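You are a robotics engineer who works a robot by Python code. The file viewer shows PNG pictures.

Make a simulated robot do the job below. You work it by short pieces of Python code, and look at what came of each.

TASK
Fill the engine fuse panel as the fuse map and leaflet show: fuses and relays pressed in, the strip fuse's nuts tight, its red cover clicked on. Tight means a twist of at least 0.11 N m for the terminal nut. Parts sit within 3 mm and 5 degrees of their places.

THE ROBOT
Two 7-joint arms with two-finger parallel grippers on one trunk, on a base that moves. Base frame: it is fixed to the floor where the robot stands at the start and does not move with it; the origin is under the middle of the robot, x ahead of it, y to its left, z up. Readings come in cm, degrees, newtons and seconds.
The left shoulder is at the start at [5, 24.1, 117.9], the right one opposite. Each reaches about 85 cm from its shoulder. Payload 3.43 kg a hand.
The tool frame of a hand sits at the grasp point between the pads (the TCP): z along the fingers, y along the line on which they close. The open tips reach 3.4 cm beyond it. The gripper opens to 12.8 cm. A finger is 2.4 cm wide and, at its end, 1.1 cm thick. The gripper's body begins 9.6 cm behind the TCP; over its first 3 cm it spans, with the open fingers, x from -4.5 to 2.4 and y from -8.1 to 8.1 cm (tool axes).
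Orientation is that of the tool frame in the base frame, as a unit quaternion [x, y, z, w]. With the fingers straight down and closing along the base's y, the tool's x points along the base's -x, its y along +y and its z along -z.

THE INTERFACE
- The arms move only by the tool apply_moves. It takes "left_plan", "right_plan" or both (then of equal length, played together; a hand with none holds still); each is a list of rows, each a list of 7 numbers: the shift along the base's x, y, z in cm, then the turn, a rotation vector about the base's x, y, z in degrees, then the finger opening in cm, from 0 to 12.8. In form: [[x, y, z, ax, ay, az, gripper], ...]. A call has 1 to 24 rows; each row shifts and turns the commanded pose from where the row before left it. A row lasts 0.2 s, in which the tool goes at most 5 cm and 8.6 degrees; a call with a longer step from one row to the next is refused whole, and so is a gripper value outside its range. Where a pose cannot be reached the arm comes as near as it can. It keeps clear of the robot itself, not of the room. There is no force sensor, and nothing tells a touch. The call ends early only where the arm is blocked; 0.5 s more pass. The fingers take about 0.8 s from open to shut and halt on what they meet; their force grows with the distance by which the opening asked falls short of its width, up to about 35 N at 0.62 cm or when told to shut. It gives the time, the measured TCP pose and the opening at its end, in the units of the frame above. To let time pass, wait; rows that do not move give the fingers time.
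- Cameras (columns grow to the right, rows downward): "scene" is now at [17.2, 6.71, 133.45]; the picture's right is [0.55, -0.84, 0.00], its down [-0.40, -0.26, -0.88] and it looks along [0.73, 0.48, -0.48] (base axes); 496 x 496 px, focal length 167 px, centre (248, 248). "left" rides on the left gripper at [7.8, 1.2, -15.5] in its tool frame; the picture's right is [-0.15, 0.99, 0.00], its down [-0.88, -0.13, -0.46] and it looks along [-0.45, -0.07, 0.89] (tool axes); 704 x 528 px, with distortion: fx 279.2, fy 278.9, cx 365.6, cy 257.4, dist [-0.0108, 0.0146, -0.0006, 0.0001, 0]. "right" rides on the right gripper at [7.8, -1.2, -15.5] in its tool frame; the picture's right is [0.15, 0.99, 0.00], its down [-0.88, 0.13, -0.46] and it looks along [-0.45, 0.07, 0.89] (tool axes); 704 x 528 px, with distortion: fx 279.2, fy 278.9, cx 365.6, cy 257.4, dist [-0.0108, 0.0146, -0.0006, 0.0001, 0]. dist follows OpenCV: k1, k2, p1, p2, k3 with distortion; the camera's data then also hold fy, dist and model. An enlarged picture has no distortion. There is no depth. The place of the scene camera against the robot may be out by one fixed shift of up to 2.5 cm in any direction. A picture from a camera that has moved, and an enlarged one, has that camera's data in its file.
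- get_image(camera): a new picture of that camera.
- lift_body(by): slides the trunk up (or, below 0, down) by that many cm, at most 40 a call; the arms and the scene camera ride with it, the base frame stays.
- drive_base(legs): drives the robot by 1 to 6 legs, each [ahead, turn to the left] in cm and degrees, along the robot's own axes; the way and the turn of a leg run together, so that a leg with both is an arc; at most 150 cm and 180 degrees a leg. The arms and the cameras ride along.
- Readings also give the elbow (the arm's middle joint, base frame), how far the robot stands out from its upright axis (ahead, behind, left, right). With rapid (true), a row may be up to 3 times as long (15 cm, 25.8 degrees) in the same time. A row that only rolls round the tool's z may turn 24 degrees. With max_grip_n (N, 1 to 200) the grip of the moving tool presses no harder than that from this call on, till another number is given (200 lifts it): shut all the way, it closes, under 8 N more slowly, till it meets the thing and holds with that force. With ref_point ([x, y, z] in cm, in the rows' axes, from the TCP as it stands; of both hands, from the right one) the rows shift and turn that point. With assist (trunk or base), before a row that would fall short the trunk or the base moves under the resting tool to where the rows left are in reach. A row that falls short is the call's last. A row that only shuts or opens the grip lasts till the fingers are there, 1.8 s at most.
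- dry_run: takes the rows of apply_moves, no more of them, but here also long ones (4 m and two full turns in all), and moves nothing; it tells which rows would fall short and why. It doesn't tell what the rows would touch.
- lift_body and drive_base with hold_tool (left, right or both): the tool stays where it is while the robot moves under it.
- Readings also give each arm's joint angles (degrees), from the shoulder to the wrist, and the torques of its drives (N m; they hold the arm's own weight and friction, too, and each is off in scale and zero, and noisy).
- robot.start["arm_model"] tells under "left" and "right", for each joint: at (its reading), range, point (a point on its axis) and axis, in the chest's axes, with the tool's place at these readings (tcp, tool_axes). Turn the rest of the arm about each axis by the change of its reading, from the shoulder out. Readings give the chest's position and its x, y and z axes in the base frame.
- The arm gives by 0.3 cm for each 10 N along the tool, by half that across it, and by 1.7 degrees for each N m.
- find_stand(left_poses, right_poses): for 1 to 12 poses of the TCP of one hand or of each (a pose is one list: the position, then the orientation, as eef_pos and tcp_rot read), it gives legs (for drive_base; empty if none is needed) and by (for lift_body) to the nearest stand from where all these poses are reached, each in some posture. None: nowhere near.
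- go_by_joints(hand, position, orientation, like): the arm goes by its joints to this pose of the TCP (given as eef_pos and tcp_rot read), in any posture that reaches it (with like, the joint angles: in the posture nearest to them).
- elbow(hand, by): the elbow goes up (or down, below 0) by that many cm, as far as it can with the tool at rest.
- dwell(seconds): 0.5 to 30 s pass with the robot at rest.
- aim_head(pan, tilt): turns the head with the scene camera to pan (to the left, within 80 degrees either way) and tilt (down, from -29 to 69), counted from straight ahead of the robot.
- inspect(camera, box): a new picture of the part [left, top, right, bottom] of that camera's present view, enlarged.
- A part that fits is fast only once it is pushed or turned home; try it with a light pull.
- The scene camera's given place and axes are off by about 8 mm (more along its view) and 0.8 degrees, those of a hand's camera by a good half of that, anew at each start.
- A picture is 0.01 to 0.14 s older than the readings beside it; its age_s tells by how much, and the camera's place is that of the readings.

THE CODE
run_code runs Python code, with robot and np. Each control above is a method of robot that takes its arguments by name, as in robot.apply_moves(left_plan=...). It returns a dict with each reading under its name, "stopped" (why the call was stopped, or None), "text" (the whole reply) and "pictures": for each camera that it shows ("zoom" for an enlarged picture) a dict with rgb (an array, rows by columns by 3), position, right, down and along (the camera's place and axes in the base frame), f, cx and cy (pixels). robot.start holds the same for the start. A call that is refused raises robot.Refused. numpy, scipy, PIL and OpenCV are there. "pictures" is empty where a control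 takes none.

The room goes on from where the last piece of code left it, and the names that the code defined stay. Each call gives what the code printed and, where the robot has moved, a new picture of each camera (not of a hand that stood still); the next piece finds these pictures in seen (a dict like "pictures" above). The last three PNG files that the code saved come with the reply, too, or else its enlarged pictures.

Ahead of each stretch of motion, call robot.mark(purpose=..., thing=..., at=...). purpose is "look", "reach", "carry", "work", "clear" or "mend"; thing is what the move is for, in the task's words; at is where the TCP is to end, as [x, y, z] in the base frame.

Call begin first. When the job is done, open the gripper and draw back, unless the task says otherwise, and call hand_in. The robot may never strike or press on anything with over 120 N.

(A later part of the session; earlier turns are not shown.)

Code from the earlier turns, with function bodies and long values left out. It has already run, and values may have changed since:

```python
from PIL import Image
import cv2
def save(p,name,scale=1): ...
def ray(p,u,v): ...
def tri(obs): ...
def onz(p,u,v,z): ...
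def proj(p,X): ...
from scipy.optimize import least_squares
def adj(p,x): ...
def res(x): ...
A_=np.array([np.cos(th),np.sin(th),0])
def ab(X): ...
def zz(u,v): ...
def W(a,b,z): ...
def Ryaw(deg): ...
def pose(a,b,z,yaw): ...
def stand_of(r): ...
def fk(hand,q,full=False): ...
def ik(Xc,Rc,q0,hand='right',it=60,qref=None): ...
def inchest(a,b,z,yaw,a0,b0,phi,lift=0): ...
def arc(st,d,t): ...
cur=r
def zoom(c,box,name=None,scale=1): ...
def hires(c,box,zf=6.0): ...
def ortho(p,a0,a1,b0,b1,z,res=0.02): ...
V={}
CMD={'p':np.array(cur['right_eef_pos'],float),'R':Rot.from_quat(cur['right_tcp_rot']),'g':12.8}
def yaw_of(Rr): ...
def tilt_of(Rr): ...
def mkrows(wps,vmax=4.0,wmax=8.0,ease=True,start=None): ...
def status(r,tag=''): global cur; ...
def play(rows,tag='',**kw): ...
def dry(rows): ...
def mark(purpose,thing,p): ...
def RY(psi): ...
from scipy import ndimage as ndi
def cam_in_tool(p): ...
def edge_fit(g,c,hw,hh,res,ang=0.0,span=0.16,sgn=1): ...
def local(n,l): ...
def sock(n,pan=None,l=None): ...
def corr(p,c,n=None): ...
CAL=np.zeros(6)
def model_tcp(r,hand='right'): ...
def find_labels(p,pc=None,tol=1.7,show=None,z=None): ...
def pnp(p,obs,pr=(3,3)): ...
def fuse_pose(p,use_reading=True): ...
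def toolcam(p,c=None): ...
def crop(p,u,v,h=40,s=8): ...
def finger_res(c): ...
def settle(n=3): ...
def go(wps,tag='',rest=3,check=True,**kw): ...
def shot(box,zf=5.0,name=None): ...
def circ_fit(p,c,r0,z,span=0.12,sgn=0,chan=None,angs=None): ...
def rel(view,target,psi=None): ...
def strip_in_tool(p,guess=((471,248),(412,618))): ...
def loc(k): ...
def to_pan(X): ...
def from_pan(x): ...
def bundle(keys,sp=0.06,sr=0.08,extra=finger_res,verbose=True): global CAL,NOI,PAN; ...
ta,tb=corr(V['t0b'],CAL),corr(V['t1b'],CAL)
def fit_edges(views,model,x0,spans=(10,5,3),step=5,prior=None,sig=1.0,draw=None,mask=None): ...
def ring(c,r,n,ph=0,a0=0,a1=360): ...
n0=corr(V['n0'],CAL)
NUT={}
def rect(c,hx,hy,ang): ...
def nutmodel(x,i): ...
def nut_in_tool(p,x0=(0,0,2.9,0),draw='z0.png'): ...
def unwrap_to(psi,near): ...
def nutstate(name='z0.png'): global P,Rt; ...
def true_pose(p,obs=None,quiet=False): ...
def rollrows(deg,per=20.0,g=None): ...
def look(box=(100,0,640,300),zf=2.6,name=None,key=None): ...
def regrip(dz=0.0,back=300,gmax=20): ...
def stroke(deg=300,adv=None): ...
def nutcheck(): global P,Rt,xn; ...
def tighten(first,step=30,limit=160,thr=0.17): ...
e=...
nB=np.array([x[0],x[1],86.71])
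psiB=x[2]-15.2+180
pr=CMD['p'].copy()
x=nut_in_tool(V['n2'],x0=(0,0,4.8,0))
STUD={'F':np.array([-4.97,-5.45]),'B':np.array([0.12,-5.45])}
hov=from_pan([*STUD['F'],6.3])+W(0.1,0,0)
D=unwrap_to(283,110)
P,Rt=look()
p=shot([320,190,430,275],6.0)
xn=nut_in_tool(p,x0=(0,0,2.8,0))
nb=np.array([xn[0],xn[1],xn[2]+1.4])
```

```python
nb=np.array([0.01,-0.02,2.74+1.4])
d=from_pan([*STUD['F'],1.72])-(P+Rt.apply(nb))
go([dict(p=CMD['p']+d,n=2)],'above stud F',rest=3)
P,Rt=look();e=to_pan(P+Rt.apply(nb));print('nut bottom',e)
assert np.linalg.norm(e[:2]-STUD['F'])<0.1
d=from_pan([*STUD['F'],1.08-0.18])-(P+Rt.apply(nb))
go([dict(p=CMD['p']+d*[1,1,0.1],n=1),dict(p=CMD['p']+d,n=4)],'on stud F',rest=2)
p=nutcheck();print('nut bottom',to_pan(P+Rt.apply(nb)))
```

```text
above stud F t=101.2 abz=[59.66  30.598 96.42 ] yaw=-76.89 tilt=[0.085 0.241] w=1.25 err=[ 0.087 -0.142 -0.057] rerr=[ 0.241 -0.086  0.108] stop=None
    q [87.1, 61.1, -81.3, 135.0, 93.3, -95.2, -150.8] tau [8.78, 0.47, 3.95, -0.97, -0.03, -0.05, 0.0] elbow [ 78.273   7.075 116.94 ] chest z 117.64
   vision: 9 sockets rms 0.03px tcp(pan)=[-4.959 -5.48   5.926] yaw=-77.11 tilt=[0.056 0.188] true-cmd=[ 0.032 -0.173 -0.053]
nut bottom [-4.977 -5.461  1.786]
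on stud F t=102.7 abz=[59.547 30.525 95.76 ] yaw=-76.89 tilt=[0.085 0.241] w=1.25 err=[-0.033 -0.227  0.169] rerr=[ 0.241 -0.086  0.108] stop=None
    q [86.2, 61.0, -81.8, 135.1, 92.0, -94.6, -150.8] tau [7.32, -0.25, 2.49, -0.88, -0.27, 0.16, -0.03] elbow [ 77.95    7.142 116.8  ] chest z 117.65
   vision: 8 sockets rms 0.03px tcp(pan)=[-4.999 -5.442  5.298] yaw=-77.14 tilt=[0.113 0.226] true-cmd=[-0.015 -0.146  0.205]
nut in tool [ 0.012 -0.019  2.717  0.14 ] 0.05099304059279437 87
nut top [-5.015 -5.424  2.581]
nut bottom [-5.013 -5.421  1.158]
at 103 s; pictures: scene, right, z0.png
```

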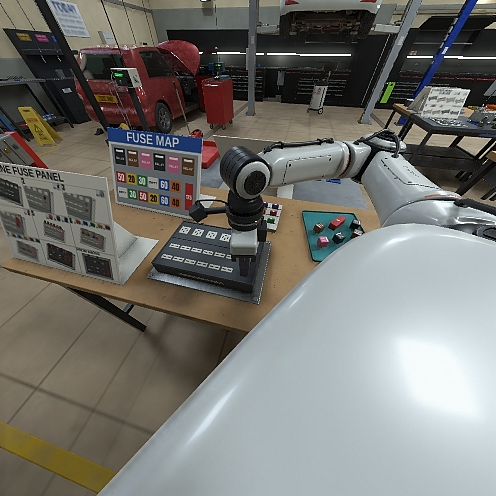

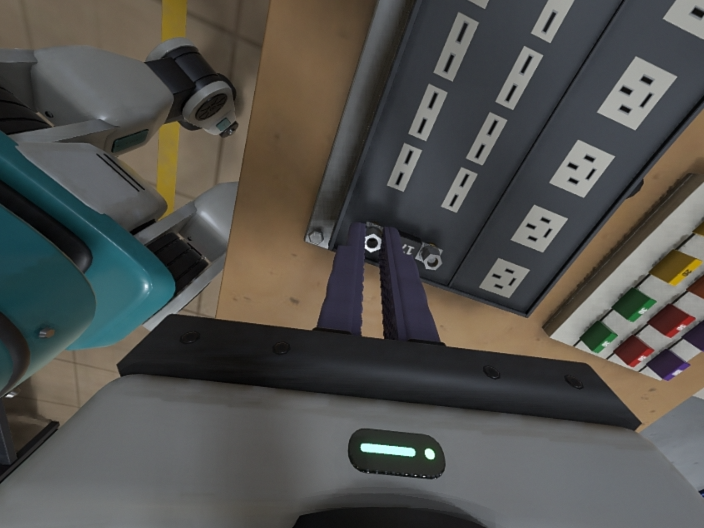

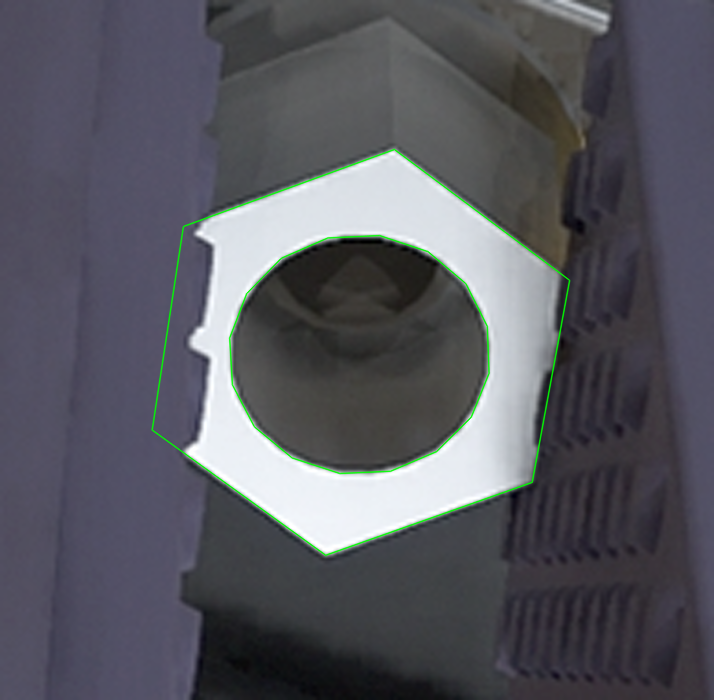

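```python
mark('work','terminal nut',from_pan([*STUD['F'],4.8]))
rows=mkrows([dict(p=CMD['p']+W(-0.03,0.02,0.0),dyaw=-7,n=1)])+rollrows(-305,23.5)
play(rows+settle(1),'turn F');p=nutcheck()
```

```text
turn F t=105.9 abz=[59.528 30.572 95.7  ] yaw=-28.75 tilt=[-0.298 -0.127] w=1.25 err=[-0.021 -0.2    0.109] rerr=[-0.126  0.299  0.246] stop=None
    q [89.8, 61.2, -85.9, 134.8, 92.9, -92.7, 160.6] tau [7.58, -0.45, 3.19, -1.46, -0.63, 0.16, 0.06] elbow [ 77.992   6.613 117.68 ] chest z 117.62
   vision: 8 sockets rms 0.28px tcp(pan)=[-5.015 -5.419  5.204] yaw=-28.03 tilt=[-0.163 -0.133] true-cmd=[-0.    -0.144  0.111]
nut in tool [-0.011 -0.016  2.752  0.191] 0.24268709629351615 95
nut top [-5.02  -5.445  2.452]
at 106 s; pictures: scene, right, z0.png
```

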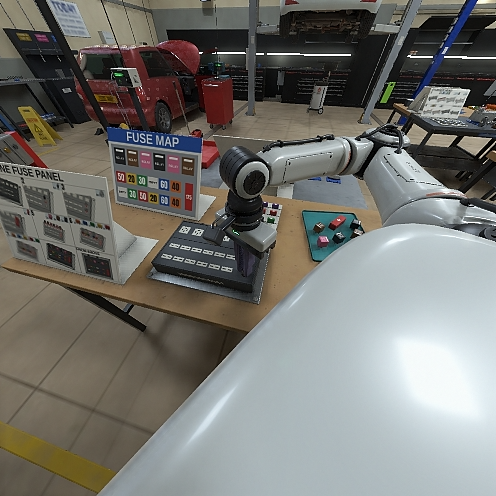

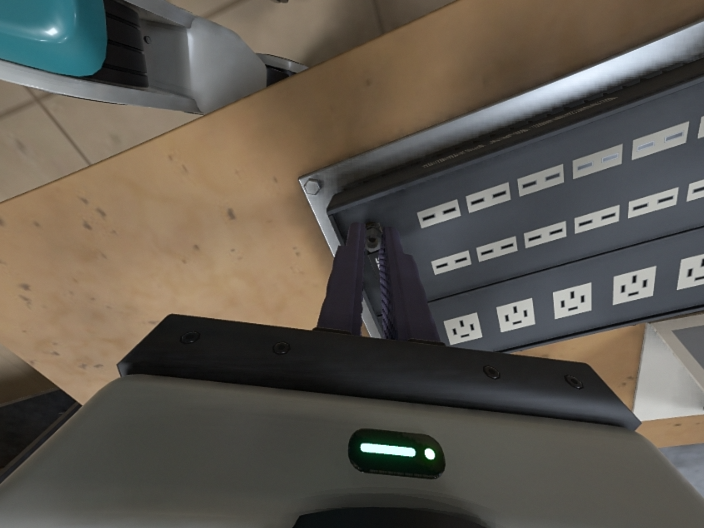

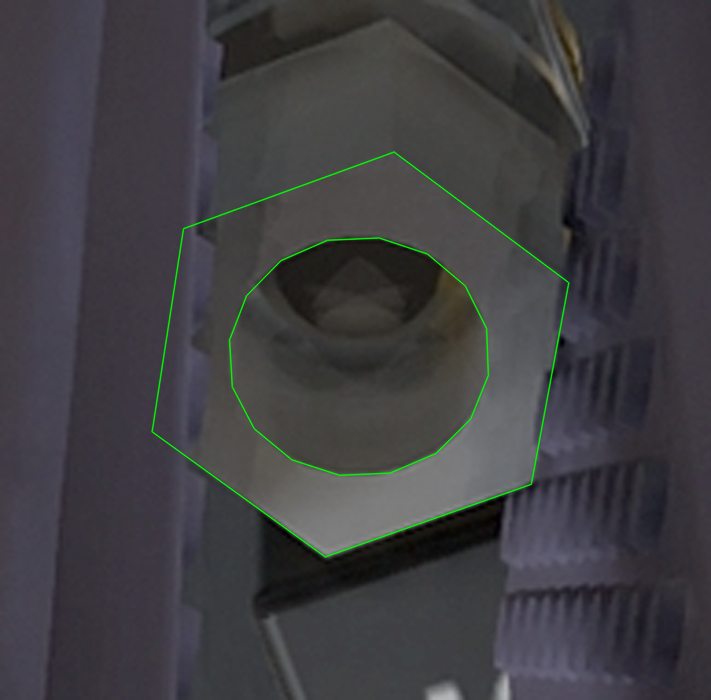

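```python
for i,dz in enumerate((0.14,0.0,0.0)):
    regrip(dz);stroke(300);p=nutcheck()
    if cur['right_width']>1.3 or cur['right_joint torques'][6]>0.15: break
```

```text
wind back t=109.5 abz=[59.596 30.668 95.64 ] yaw=-88.78 tilt=[ 0.231 -0.11 ] w=2.24 err=[ 0.046 -0.105 -0.091] rerr=[-0.11  -0.231  0.221] stop=None
    q [88.2, 60.6, -83.6, 134.8, 92.7, -94.3, -138.7] tau [8.48, 0.61, 4.16, -0.8, -0.11, -0.08, 0.02] elbow [ 78.084   7.334 117.07 ] chest z 117.2
grip t=110.8 abz=[59.615 30.662 95.64 ] yaw=-88.78 tilt=[ 0.231 -0.11 ] w=1.22 err=[ 0.066 -0.11  -0.091] rerr=[-0.11  -0.231  0.221] stop=None
    q [88.2, 60.6, -83.6, 134.8, 92.7, -94.3, -138.6] tau [8.1, 0.45, 4.05, -1.11, -0.02, 0.01, -0.05] elbow [ 78.084   7.334 117.07 ] chest z 117.2
stroke t=114.1 abz=[59.475 30.68  95.52 ] yaw=-28.98 tilt=[-0.235 -0.275] w=1.22 err=[-0.075 -0.092 -0.107] rerr=[-0.275  0.235  0.019] stop=None
    q [89.2, 61.0, -85.7, 134.7, 92.6, -92.8, 161.0] tau [8.46, 0.69, 4.12, -1.34, -0.45, -0.33, 0.03] elbow [ 78.33    6.904 117.38 ] chest z 117.57
   vision: 8 sockets rms 0.06px tcp(pan)=[-5.047 -5.387  5.043] yaw=-28.98 tilt=[-0.251 -0.243] true-cmd=[-0.033 -0.111 -0.086]
nut in tool [-0.065 -0.017  2.711  0.304] 0.2437275787636775 94
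nut top [-5.011 -5.445  2.331]
wind back t=118.2 abz=[59.427 30.734 95.5  ] yaw=-88.62 tilt=[-0.019 -0.161] w=2.23 err=[-0.122 -0.038 -0.127] rerr=[-0.161  0.02   0.381] stop=None
    q [88.5, 60.7, -84.1, 134.7, 92.7, -93.9, -139.1] tau [8.32, -0.22, 4.61, -0.9, -0.03, -0.16, -0.01] elbow [ 78.137   7.299 117.03 ] chest z 117.27
grip t=119.4 abz=[59.427 30.734 95.5  ] yaw=-88.62 tilt=[ 0.141 -0.18 ] w=1.25 err=[-0.122 -0.038 -0.127] rerr=[-0.181 -0.141  0.381] stop=None
    q [88.5, 60.6, -84.1, 134.6, 92.7, -94.0, -139.1] tau [8.98, -0.13, 4.23, -0.84, -0.07, -0.08, 0.03] elbow [ 78.137   7.299 117.03 ] chest z 117.27
stroke t=122.7 abz=[59.567 30.675 95.54 ] yaw=-28.87 tilt=[-0.362  0.023] w=1.25 err=[ 0.017 -0.097  0.018] rerr=[0.023 0.362 0.133] stop=None
    q [88.7, 61.2, -85.6, 134.9, 92.1, -92.4, 160.9] tau [9.57, 0.57, 4.46, -1.83, -0.58, -0.46, 0.07] elbow [ 78.093   7.135 117.36 ] chest z 117.74
   vision: 8 sockets rms 0.05px tcp(pan)=[-5.071 -5.393  4.973] yaw=-29.04 tilt=[-0.321  0.129] true-cmd=[-0.056 -0.118 -0.052]
nut in tool [-0.066 -0.022  2.674  0.254] 0.2318728570929049 95
nut top [-5.039 -5.438  2.298]
wind back t=126.7 abz=[59.595 30.782 95.41 ] yaw=-88.53 tilt=[-0.019 -0.161] w=2.24 err=[ 0.046  0.009 -0.112] rerr=[-0.161  0.02   0.473] stop=None
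    q [84.9, 60.8, -81.7, 134.8, 91.0, -94.5, -139.3] tau [8.04, 0.26, 3.95, -0.95, -0.01, -0.09, 0.01] elbow [ 78.083   7.251 116.75 ] chest z 117.75
grip t=128.3 abz=[59.583 30.775 95.41 ] yaw=-88.53 tilt=[-0.019 -0.161] w=1.22 err=[ 0.034  0.002 -0.112] rerr=[-0.161  0.02   0.473] stop=None
    q [84.9, 60.7, -81.7, 134.8, 91.0, -94.5, -139.2] tau [8.56, 0.58, 3.87, -0.55, 0.09, -0.01, -0.04] elbow [ 78.083   7.251 116.75 ] chest z 117.75
stroke t=131.7 abz=[59.484 30.563 95.24 ] yaw=-28.75 tilt=[-0.086 -0.213] w=1.22 err=[-0.065 -0.209 -0.178] rerr=[-0.212  0.086  0.246] stop=None
    q [88.0, 60.9, -84.7, 134.8, 92.0, -93.3, 161.1] tau [8.7, 1.43, 4.33, -1.62, -0.56, -0.34, -0.08] elbow [ 78.154   7.398 117.17 ] chest z 117.5
   vision: 8 sockets rms 0.04px tcp(pan)=[-5.076 -5.385  4.833] yaw=-28.93 tilt=[ 0.027 -0.132] true-cmd=[-0.062 -0.11  -0.087]
nut in tool [-0.081 -0.017  2.698  0.056] 0.23336562848114106 92
nut top [-5.013 -5.446  2.136]
at 132 s; pictures: scene, right, z0.png
```

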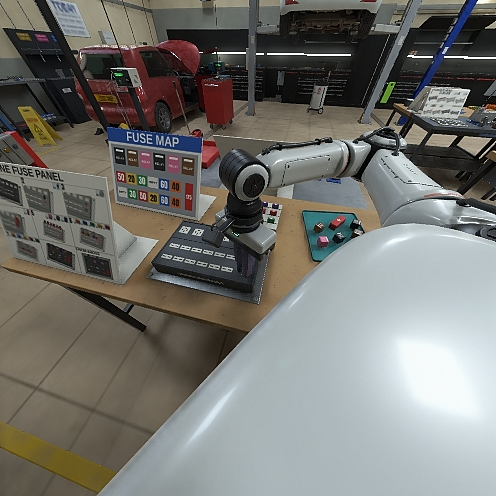

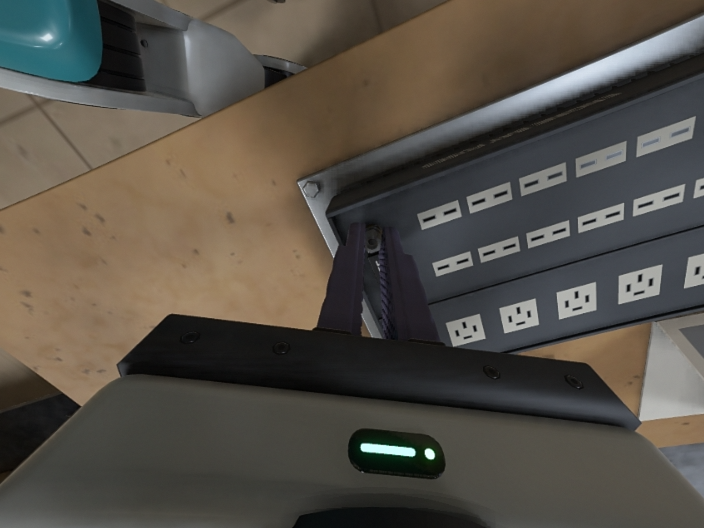

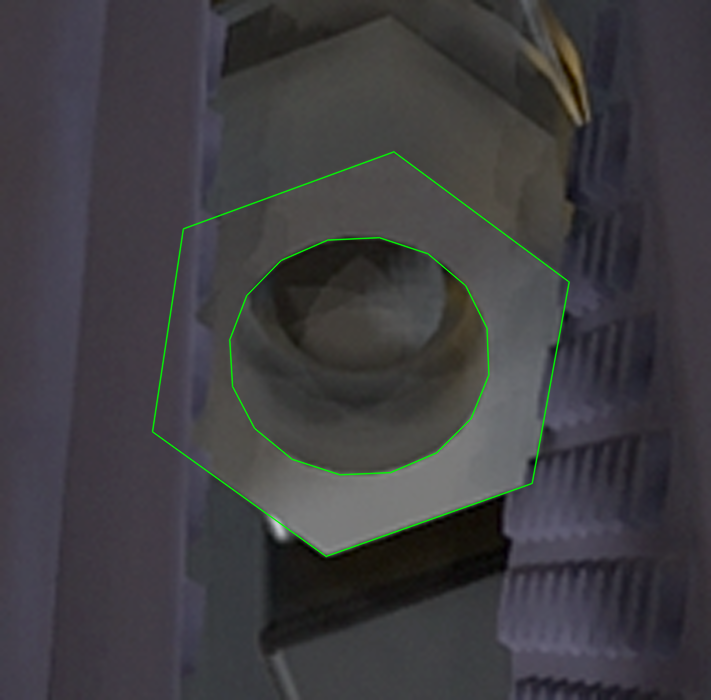

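```python
regrip(0.0,gmax=200);t=tighten(200,step=20,limit=166);print(t);p=nutcheck()
```

```text
wind back t=135.4 abz=[59.54  30.579 95.25 ] yaw=-88.37 tilt=[ 0.142 -0.18 ] w=2.27 err=[-0.009 -0.193 -0.168] rerr=[-0.181 -0.141  0.633] stop=None
    q [85.5, 60.6, -82.1, 134.9, 91.1, -94.6, -139.1] tau [8.55, 0.96, 4.52, -0.31, -0.13, -0.09, -0.03] elbow [ 78.425   7.366 116.55 ] chest z 117.69
grip t=136.1 abz=[59.568 30.644 95.49 ] yaw=-88.94 tilt=[ 0.141 -0.181] w=1.24 err=[ 0.019 -0.128  0.072] rerr=[-0.181 -0.141  0.06 ] stop=None
    q [85.5, 60.6, -82.1, 134.9, 91.1, -94.6, -138.6] tau [8.88, 0.38, 4.29, -0.5, 0.07, -0.03, -0.1] elbow [ 78.425   7.366 116.55 ] chest z 117.69
stroke t=138.6 abz=[59.513 30.555 95.32 ] yaw=71.07 tilt=[-0.149 -0.209] w=1.24 err=[-0.036 -0.217 -0.029] rerr=[-0.208  0.149  0.073] stop=None
    q [87.5, 61.0, -84.3, 134.9, 91.7, -93.4, 61.2] tau [9.51, -0.18, 4.6, -1.27, -0.93, 0.73, 0.07] elbow [ 77.978   7.207 116.95 ] chest z 117.69
tighten t=139.1 abz=[59.504 30.558 95.31 ] yaw=51.23 tilt=[-0.218 -0.071] w=1.24 err=[-0.046 -0.214 -0.039] rerr=[-0.07   0.218  0.227] stop=None
    q [87.0, 61.2, -83.8, 134.9, 91.7, -93.5, 80.8] tau [8.77, 0.69, 4.49, -1.52, -0.6, 0.29, -0.05] elbow [ 78.238   7.25  116.86 ] chest z 117.69
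tighten t=139.7 abz=[59.48  30.585 95.31 ] yaw=31.57 tilt=[ 0.162 -0.324] w=1.24 err=[-0.069 -0.187 -0.039] rerr=[-0.325 -0.161  0.573] stop=None
    q [89.0, 60.8, -85.6, 134.9, 92.3, -93.1, 100.8] tau [8.87, -0.16, 4.37, -1.89, -0.64, 0.28, 0.16] elbow [ 78.41   6.51 117.53] chest z 117.48
tighten t=140.3 abz=[59.67  30.523 95.27 ] yaw=11.87 tilt=[-0.007 -0.229] w=1.32 err=[ 0.121 -0.249 -0.079] rerr=[-0.229  0.008  0.872] stop=None
    q [88.5, 60.9, -85.1, 134.7, 92.2, -93.3, 120.3] tau [8.71, 0.43, 5.1, -1.16, -0.44, 0.7, 0.3] elbow [ 78.223   7.12  117.12 ] chest z 117.48
True
   vision: 1 sockets rms 0.04px tcp(pan)=[-5.009 -5.413  4.773] yaw=11.66 tilt=[-0.058 -0.189] true-cmd=[ 0.006 -0.137 -0.078]
nut in tool [  0.095  -0.023   2.668 -10.511] 0.26243693639634436 97
nut top [-5.099 -5.463  2.105]
at 140 s; pictures: scene, right, z0.png
```

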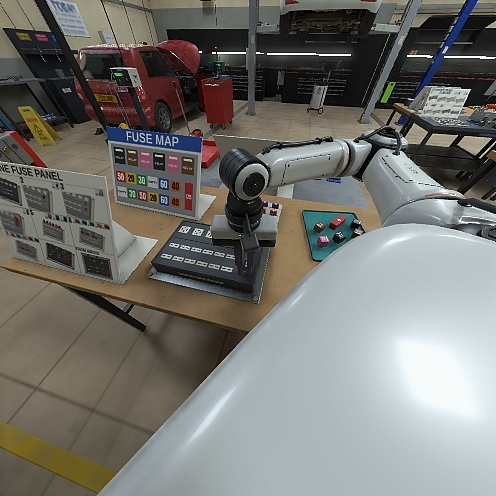

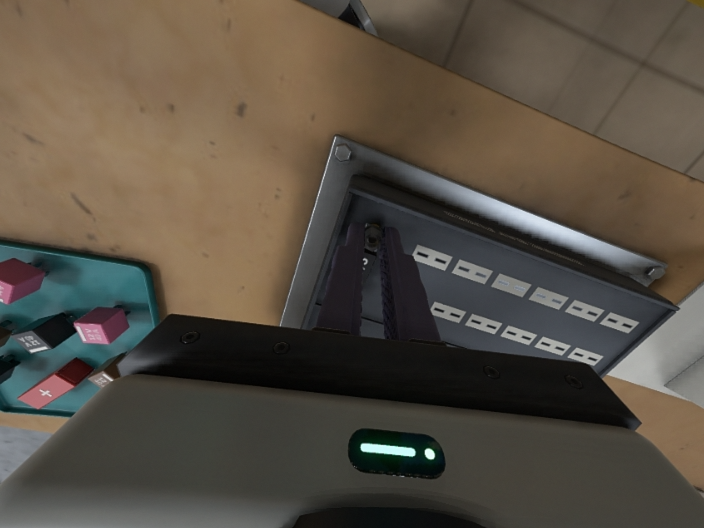

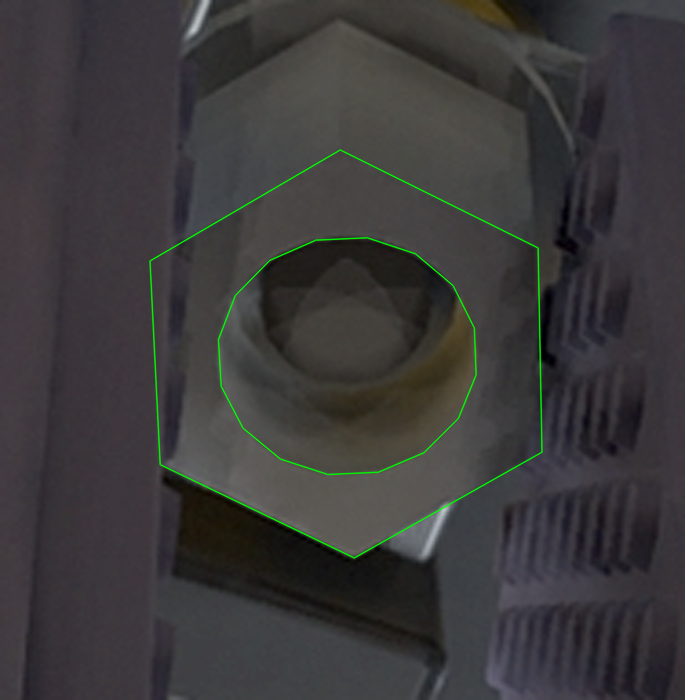

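```python
save(V['n2b'],'z0.png')
n0b,n2b=corr(V['n0b'],CAL),corr(V['n2b'],CAL)
X,e=tri([(ta,206,399.5),(tb,204.5,392),(n0b,432,113)]);print('cross',ab(X),e)
Xc=X
Image.fromarray(np.hstack([ortho(v,88,101,-4,7,Xc[2],0.02) for v in(ta,n0b,n2b)])).save('z1.png')
```

```text
cross [94.887  0.703 88.141] [0.06, 0.05, 0.04]
at 140 s; pictures: z0.png, z1.png
```

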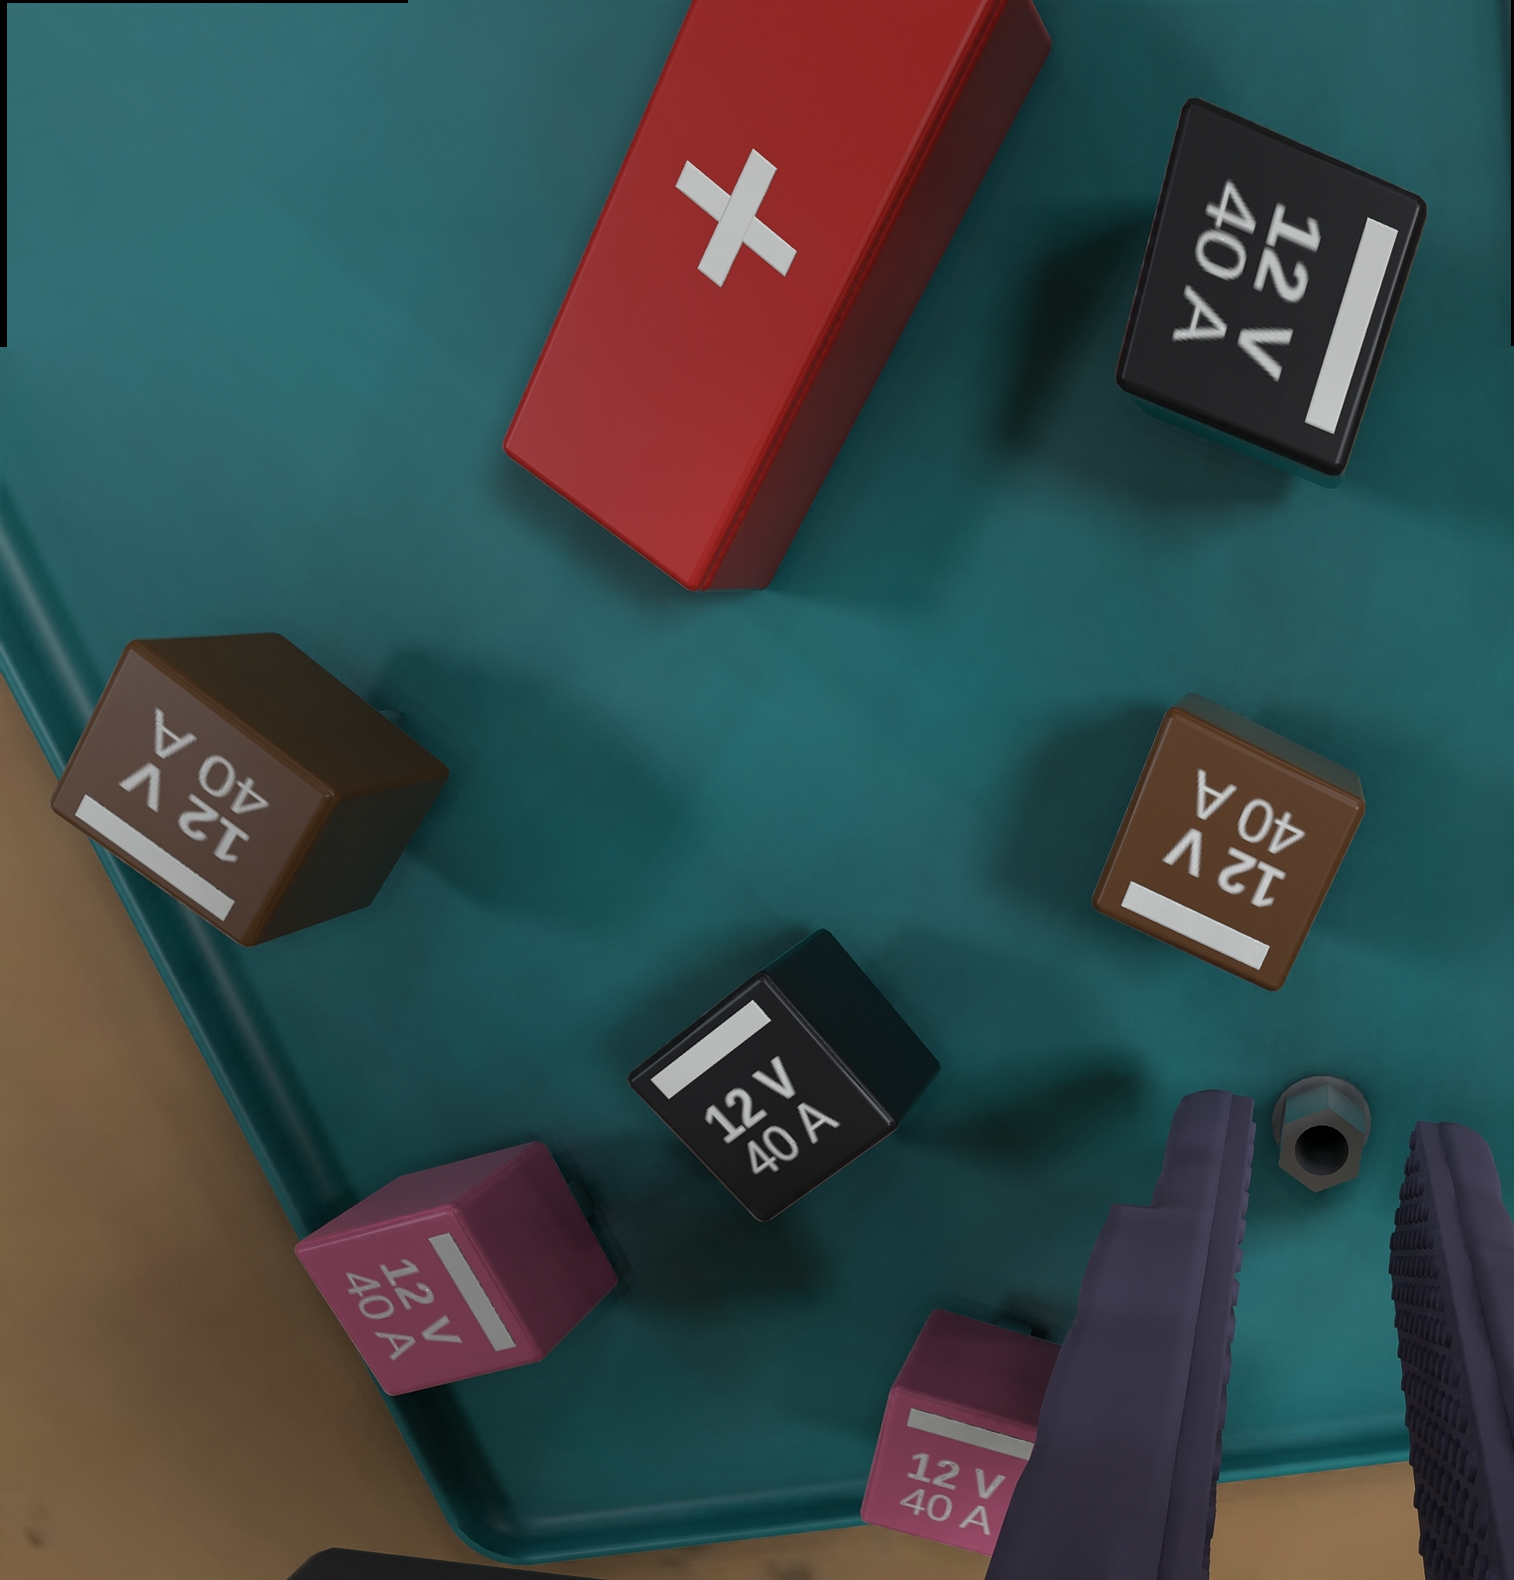

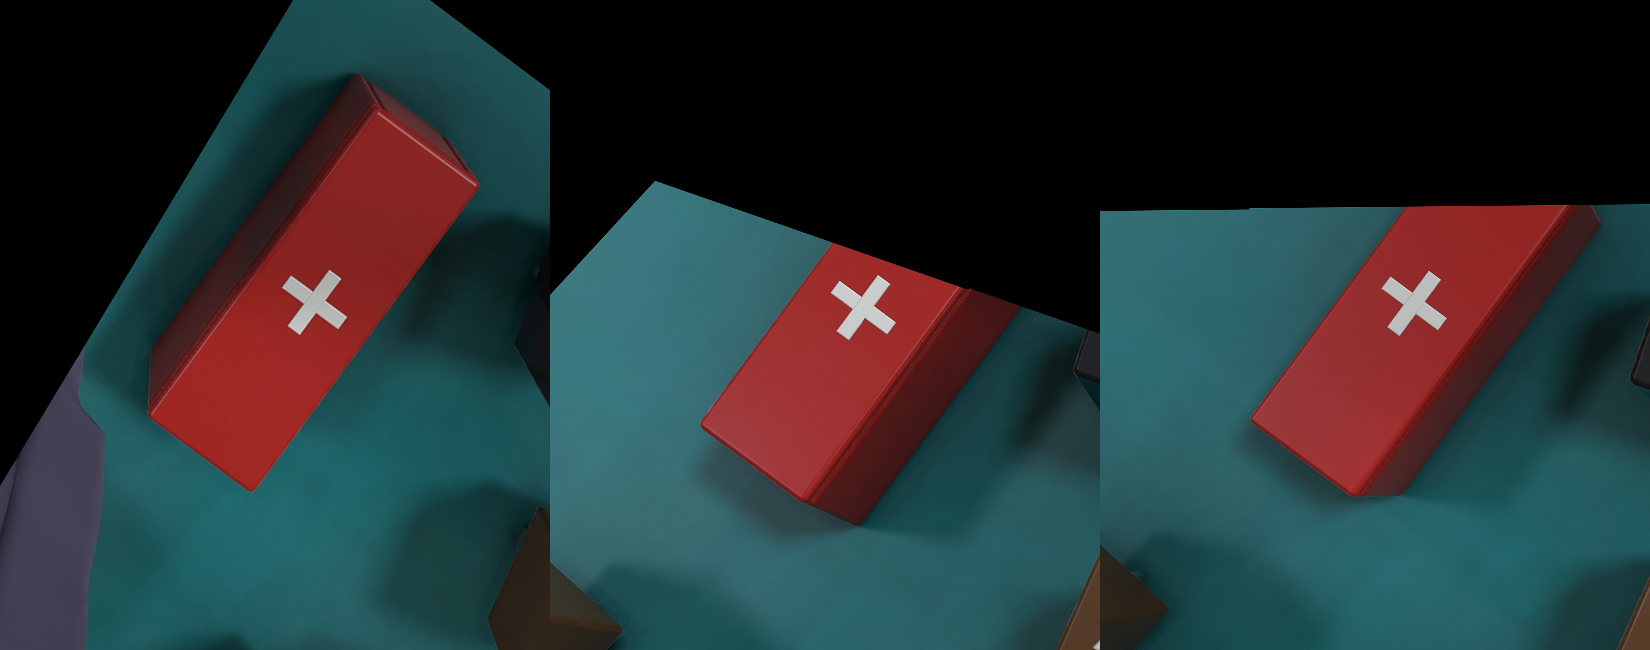

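```python
ZR=89.2
clicks={'blk1':[(1368,218),(1398,231),(1334,434),(1305,423)],'brn1':[(1131,882),(1270,948),(1260,969),(1122,905)],'blk2':[(753,1000),(771,1019),(668,1098),(651,1079)],
'brn2':[(84,795),(235,902),(225,921),(75,814)],'pnk2':[(430,1238),(451,1233),(517,1346),(496,1351)]}
cent={'blk1':(1270,290),'brn1':(1230,850),'blk2':(762,1100),'brn2':(192,795),'pnk2':(420,1300)}
REL={}
for k in clicks:
    Q=np.array([onz(n2b,u,v,ZR) for u,v in clicks[k]]);m=Q.mean(0);c=onz(n2b,*cent[k],ZR)
    u_,s_,vt=np.linalg.svd((Q-m)[:,:2]);nr=vt[1]*np.sign(vt[1]@(m-c)[:2]);REL[k]=np.array([m[0],m[1],np.degrees(np.arctan2(nr[1],nr[0]))]);print(k,ab(m),REL[k][2]-15.2,s_/2,np.linalg.norm(m-c))
Q=np.array([onz(ta,u,v,ZR) for u,v in[(611,992),(716,969),(716,981),(612,1005)]]);m=Q.mean(0);u_,s_,vt=np.linalg.svd((Q-m)[:,:2]);nr=vt[1]*np.sign(vt[1]@A_[:2]);REL['pnk1']=np.array([m[0],m[1],np.degrees(np.arctan2(nr[1],nr[0]))])
TV=['t0b','t1b','n0b','n2b'];vis={'t0b':['blk1','brn1','blk2','pnk1'],'t1b':['blk1','brn1','blk2','pnk1'],'n0b':['brn1','blk2','brn2','pnk2'],'n2b':['blk1','brn1','blk2','brn2','pnk2']}
def stripe_fit(v,x0,z,hs=(0.2,1.0),spans=(14,6,3,2),draw=None):
    x,e,n=fit_edges([v],lambda x,i:rect([x[0],x[1],z],x[3],x[4],x[2]),[*x0,*hs],spans=spans,draw=draw,step=3);return x,e
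def cross_segs(c,ang,hl=0.7,hw=0.15):
    ca,sa=np.cos(np.radians(ang)),np.sin(np.radians(ang));out=[]
    for k in range(4):
        ex=np.array([np.cos(np.radians(ang+90*k)),np.sin(np.radians(ang+90*k)),0]);ey=np.array([-ex[1],ex[0],0]);c=np.array(c)
        out+=[(c+ex*hw+ey*hw,c+ex*hl+ey*hw),(c+ex*hl+ey*hw,c+ex*hl-ey*hw),(c+ex*hl-ey*hw,c+ex*hw-ey*hw)]
    return out
TO={}
for vk in TV:
    v=corr(V[vk],CAL)
    for k in vis[vk]:
        x,e=stripe_fit(v,REL[k],ZR);print(vk,k,ab(np.array([x[0],x[1],0]))[:2],round(x[2]-15.2,2),x[3:],round(e,2))
        TO[vk,k]=proj(v,np.array([s[0] for s in rect([x[0],x[1],ZR],x[3],x[4],x[2])]))
    x,e,n=fit_edges([v],lambda x,i:cross_segs([x[0],x[1],88.14],x[2],x[3],x[4]),[*Xc[:2],-36.4+15.2,0.7,0.15],spans=(8,4,2),step=3);print(vk,'cross',ab(np.array([x[0],x[1],0]))[:2],x[2]-15.2,x[3:],e)
    TO[vk,'cov']=proj(v,np.array([s[0] for s in rect([x[0],x[1],88.14],x[3],x[3],x[2])]))
```

```text
blk1 [93.82  -6.375 89.2  ] -108.6988448306258 [1.008 0.175] 0.9683005837211447
brn1 [87.147 -4.543 89.2  ] 155.66720640185954 [1.008 0.161] 1.0959105873084116
blk2 [85.312  2.292 89.2  ] 35.571387061455354 [1.01  0.168] 0.9539231815208655
brn2 [87.79   9.206 89.2  ] 138.3769929116478 [1.017 0.164] 1.1168461789427044
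pnk2 [81.376  6.594 89.2  ] -74.77799578452581 [1.003 0.179] 0.879295740547628
t0b blk1 [93.754 -6.417] -108.84 [0.179 1.01 ] 0.0
t0b brn1 [87.108 -4.579] 155.7 [0.182 1.009] 0.0
t0b blk2 [85.27   2.234] 35.71 [0.187 1.013] 0.0
t0b pnk1 [78.976 -0.834] -17.78 [0.181 1.001] 0.0
t0b cross [94.964  0.718] -36.488739615605326 [0.703 0.155] 0.014463854909172883
t1b blk1 [93.615 -6.494] -108.79 [0.18  1.015] 0.0
t1b brn1 [86.941 -4.655] 155.79 [0.185 1.015] 0.0
t1b blk2 [85.097  2.184] 35.67 [0.189 1.019] 0.01
t1b pnk1 [78.769 -0.905] -17.84 [0.184 1.008] 0.0
t1b cross [94.848  0.68 ] -36.44294657672827 [0.704 0.155] 0.0088496296511771
n0b brn1 [87.127 -4.492] 155.74 [0.177 1.008] 0.0
n0b blk2 [85.275  2.324] 35.72 [0.179 1.01 ] 0.0
n0b brn2 [87.755  9.22 ] 137.87 [0.176 1.006] 0.0
n0b pnk2 [81.347  6.633] -74.29 [0.177 1.002] 0.01
n0b cross [94.858  0.743] -36.45739485893922 [0.702 0.153] 0.22063808554925884
n2b blk1 [93.828 -6.367] -108.76 [0.179 1.01 ] 0.0
n2b brn1 [87.156 -4.531] 155.68 [0.18  1.008] 0.0
n2b blk2 [85.308  2.297] 35.72 [0.179 1.013] 0.0
n2b brn2 [87.798  9.211] 137.84 [0.181 1.009] 0.0
n2b pnk2 [81.38   6.616] -74.25 [0.177 1.008] 0.0
n2b cross [94.942  0.727] -36.46610210612806 [0.703 0.153] 0.03915735742051123
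at 140 s; pictures: none, as the robot has not moved
```

```python
RK=list(REL)
def ftray(x):
    zr_,sl,sw,zc,cl=x[:5];out=[]
    for j,vk in enumerate(TV):
        n=x[8+3*len(RK)+6*j:][:6];out+=[n[:3]/0.06,n[3:]/0.08];v=corr(V[vk],CAL,n)
        for k in vis[vk]:
            y=x[8+3*RK.index(k):][:3];out.append(((proj(v,np.array([s[0] for s in rect([y[0],y[1],zr_],sw,sl,y[2])]))-TO[vk,k])/0.6).ravel())
        out.append(((proj(v,np.array([s[0] for s in rect([x[5],x[6],zc],cl,cl,x[7])]))-TO[vk,'cov'])/0.6).ravel())
    return np.concatenate(out)
o=least_squares(ftray,np.r_[ZR,1.0,0.18,88.14,0.7,Xc[:2],-21.2,np.concatenate([REL[k] for k in RK]),np.zeros(24)])
sd=np.sqrt(np.diag(np.linalg.inv(o.jac.T@o.jac)));print(2*o.cost,len(o.fun),o.x[:5],sd[:5])
ZR,SL,SW,ZC,CL=o.x[:5];COV=o.x[5:8];print('cover',ab(np.array([*COV[:2],ZC])),COV[2]-15.2)
for i,k in enumerate(RK): REL[k]=o.x[8+3*i:11+3*i];print(k,ab(np.array([*REL[k][:2],ZR])),REL[k][2]-15.2)
TC={vk:corr(V[vk],CAL,o.x[8+3*len(RK)+6*j:][:6]) for j,vk in enumerate(TV)};print(o.x[8+3*len(RK):].reshape(4,6))
# relay body: straightened pictures about the stripe
def local_ortho(v,c,ang,z,h=2.2,res=0.008):
    ex=np.array([np.cos(np.radians(ang)),np.sin(np.radians(ang)),0]);ey=np.array([-ex[1],ex[0],0]);t=np.arange(h,-h,-res)
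    G=np.array([c[0],c[1],z])+t[:,None,None]*ex+t[None,:,None]*ey
    uv=proj(v,G.reshape(-1,3)).reshape(len(t),len(t),2).astype(np.float32);return np.clip((cv2.remap(v['rgb'],uv[...,0],uv[...,1],cv2.INTER_CUBIC)/255.)**0.7*255,0,255).astype(np.uint8)
def rc(k,so=1.0): return REL[k][:2]-so*np.array([np.cos(np.radians(REL[k][2])),np.sin(np.radians(REL[k][2]))])
Image.fromarray(np.vstack([np.hstack([local_ortho(TC[vk],rc(k),REL[k][2],ZR) for vk,k in row]) for row in([('n2b','blk1'),('n2b','brn1'),('n0b','brn1')],[('n2b','blk2'),('n2b','pnk2'),('t0b','brn1')])])).save('z0.png')
```

```text
20.989149999197274 192 [89.344  1.002  0.178 88.153  0.702] [0.064 0.003 0.001 0.067 0.002]
cover [94.907  0.713 88.153] -36.47971128633281
blk1 [93.775 -6.367 89.344] -108.80816350246738
brn1 [87.163 -4.546 89.344] 155.72212059548824
blk2 [85.331  2.227 89.344] 35.670699530741274
brn2 [87.8    9.082 89.344] 137.84946734057831
pnk2 [81.431  6.512 89.344] -74.3369484035303
pnk1 [79.068 -0.83  89.344] -17.87790759742106
[[-0.055 -0.016  0.012 -0.018  0.029  0.046]
 [ 0.037  0.038 -0.007  0.032  0.017 -0.013]
 [ 0.044 -0.013  0.007  0.032 -0.025 -0.043]
 [-0.027 -0.009 -0.012  0.008  0.042 -0.01 ]]
at 140 s; pictures: z0.png
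```

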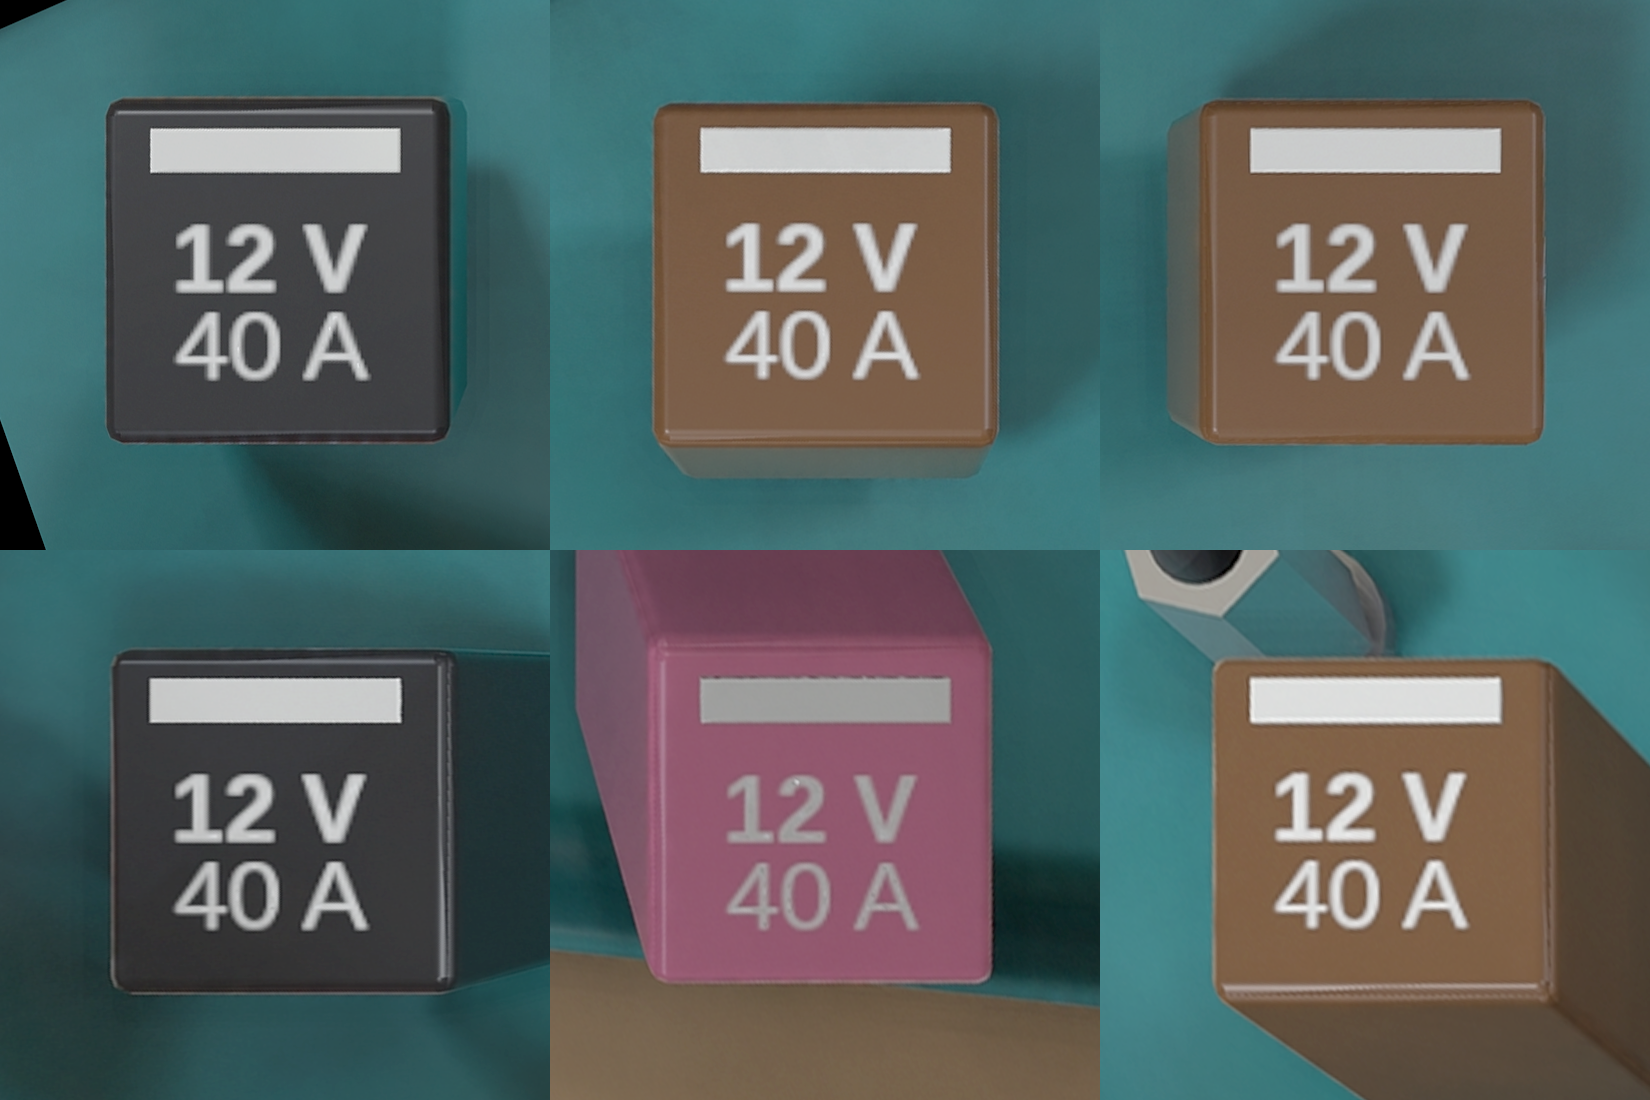

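```python
SO=0.975;SL=1.003;CL=0.703
pr=CMD['p'].copy();cov=np.array([*COV[:2],ZC])
mark('clear','terminal nut',pr+[0,0,3])
play(mkrows([dict(g=2.4,n=2),dict(p=pr+[0,0,3],v=1.5)]),'release')
V['sv']=shot([300,150,450,300],6.0,'z1.png')
mark('reach','red cover',cov+[0,0,1.9])
D=unwrap_to(COV[2]-15.2+180,130)
go([dict(p=W(78,15,99),dyaw=D*0.5,v=3.5,g=4.0),dict(p=cov+W(-1.5,1.2,7.5),dyaw=D*0.42,v=3.5),dict(p=cov+[0,0,4.6],dyaw=D*0.08,v=1.7)],'hover cover',rest=3)
def cross_in_tool(p,x0,draw='z0.png'):
    x,e,n=fit_edges([toolcam(p)],lambda x,i:cross_segs(x[:3],x[3],CL,0.154),x0,spans=(12,6,3,2),step=3,draw=draw);print('cross in tool',x,e,n);return x
V['c0']=shot([320,150,430,320],6.0);x=cross_in_tool(V['c0'],(0,0,4.6,0))
```

```text
release t=142.0 abz=[59.591 30.689 98.32 ] yaw=11.29 tilt=[-0.107  0.233] w=2.38 err=[ 0.042 -0.083 -0.029] rerr=[0.233 0.106 0.288] stop=None
    q [91.9, 60.7, -81.7, 134.2, 97.7, -96.4, 120.8] tau [8.77, -0.04, 3.97, -1.1, 0.02, -0.16, -0.07] elbow [ 77.996   7.275 118.36 ] chest z 117.48
hover cover t=146.5 abz=[94.987  0.627 92.69 ] yaw=143.82 tilt=[ 0.157 -0.203] w=4.0 err=[ 0.08  -0.085 -0.063] rerr=[-0.203 -0.156  0.301] stop=None
    q [87.0, 106.4, -90.4, 83.7, 90.9, -86.7, -108.1] tau [1.67, 1.45, 5.35, -0.06, 0.01, -0.02, 0.01] elbow [ 69.557 -15.282 117.78 ] chest z 117.53
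cross in tool [-0.02  -0.028  4.928  0.307] 0.23799949289830793 63
at 147 s; pictures: scene, right, z1.png, z0.png
```

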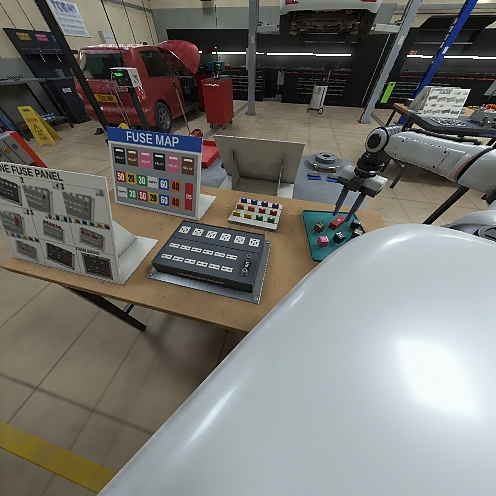

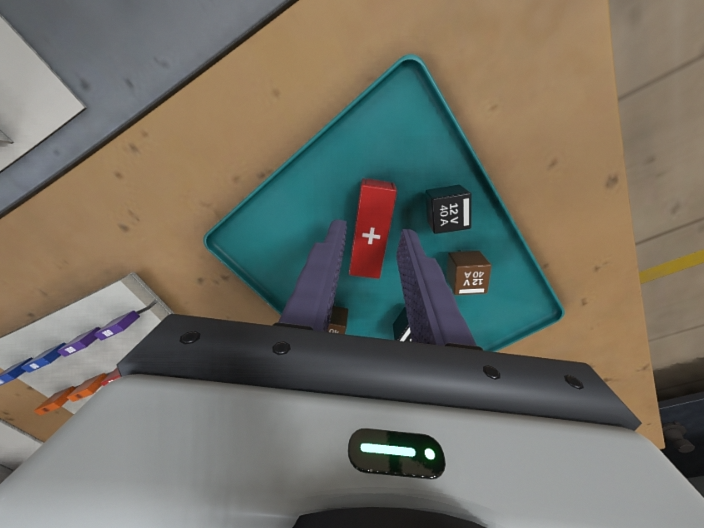

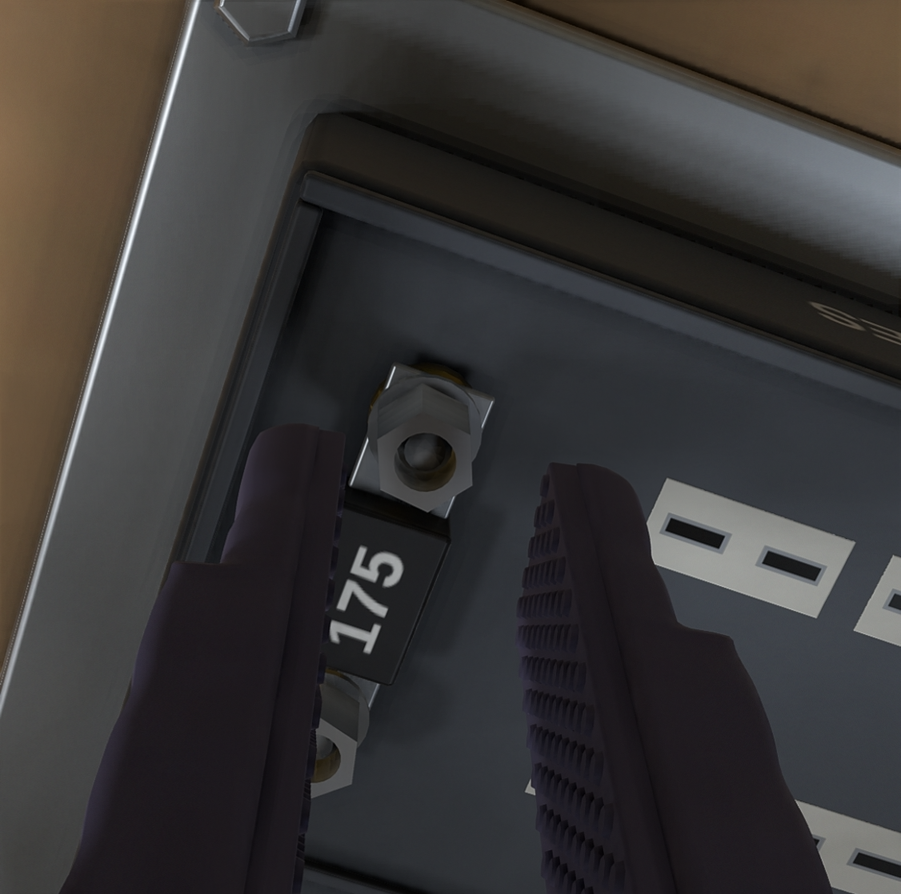

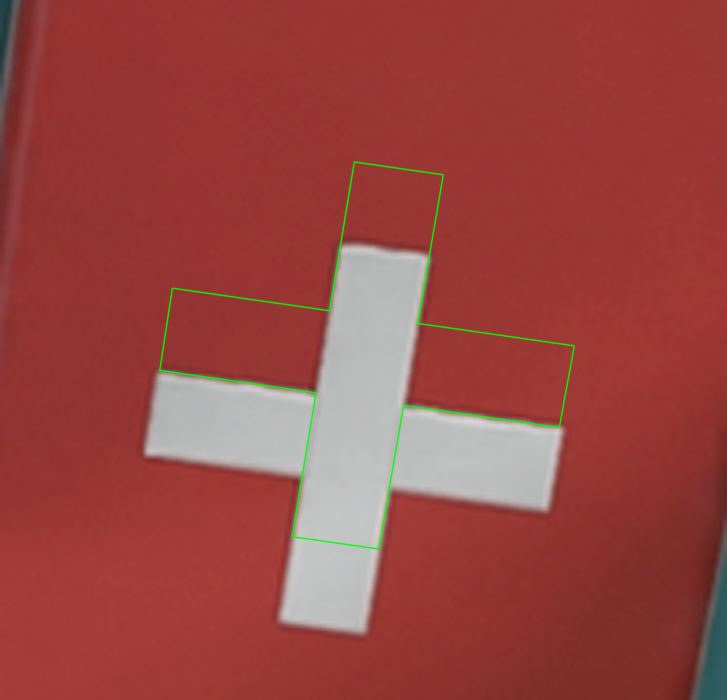

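```python
def white_blob(p,uv,rad=70,amin=150):
    u,v=int(uv[0]),int(uv[1]);l,t=max(u-rad,0),max(v-rad,0);im=p['rgb'][t:v+rad,l:u+rad].astype(np.float32)
    g=ndi.gaussian_filter(im[...,1],1.0);m=g>(np.percentile(g,30)+np.percentile(g,99))/2
    lab,n=ndi.label(m);best=None
    for i in range(1,n+1):
        yy,xx=np.nonzero(lab==i)
        if len(yy)>amin and(best is None or len(yy)>best[0]): best=(len(yy),xx.mean()+l,yy.mean()+t)
    return best[1:]
def cross_in_tool(p,x0,draw='z0.png'):
    tc=toolcam(p);c=onz(tc,*white_blob(p,proj(tc,np.array(x0[:3],float))[0],rad=90),x0[2])
    x,e,n=fit_edges([tc],lambda x,i:cross_segs(x[:3],x[3],CL,0.154),[*c,x0[3]],spans=(6,3,2),step=3,draw=draw);print('cross in tool',x,e,n);return x
x=cross_in_tool(V['c0'],(0,0,4.6,0))
tc=toolcam(V['c0']);Image.fromarray(local_ortho(tc,x[:2],x[3],x[2],h=5,res=0.01)).save('z1.png')
```

```text
cross in tool [-0.153 -0.055  4.483  0.181] 0.05886948613596249 128
at 147 s; pictures: z0.png, z1.png
```

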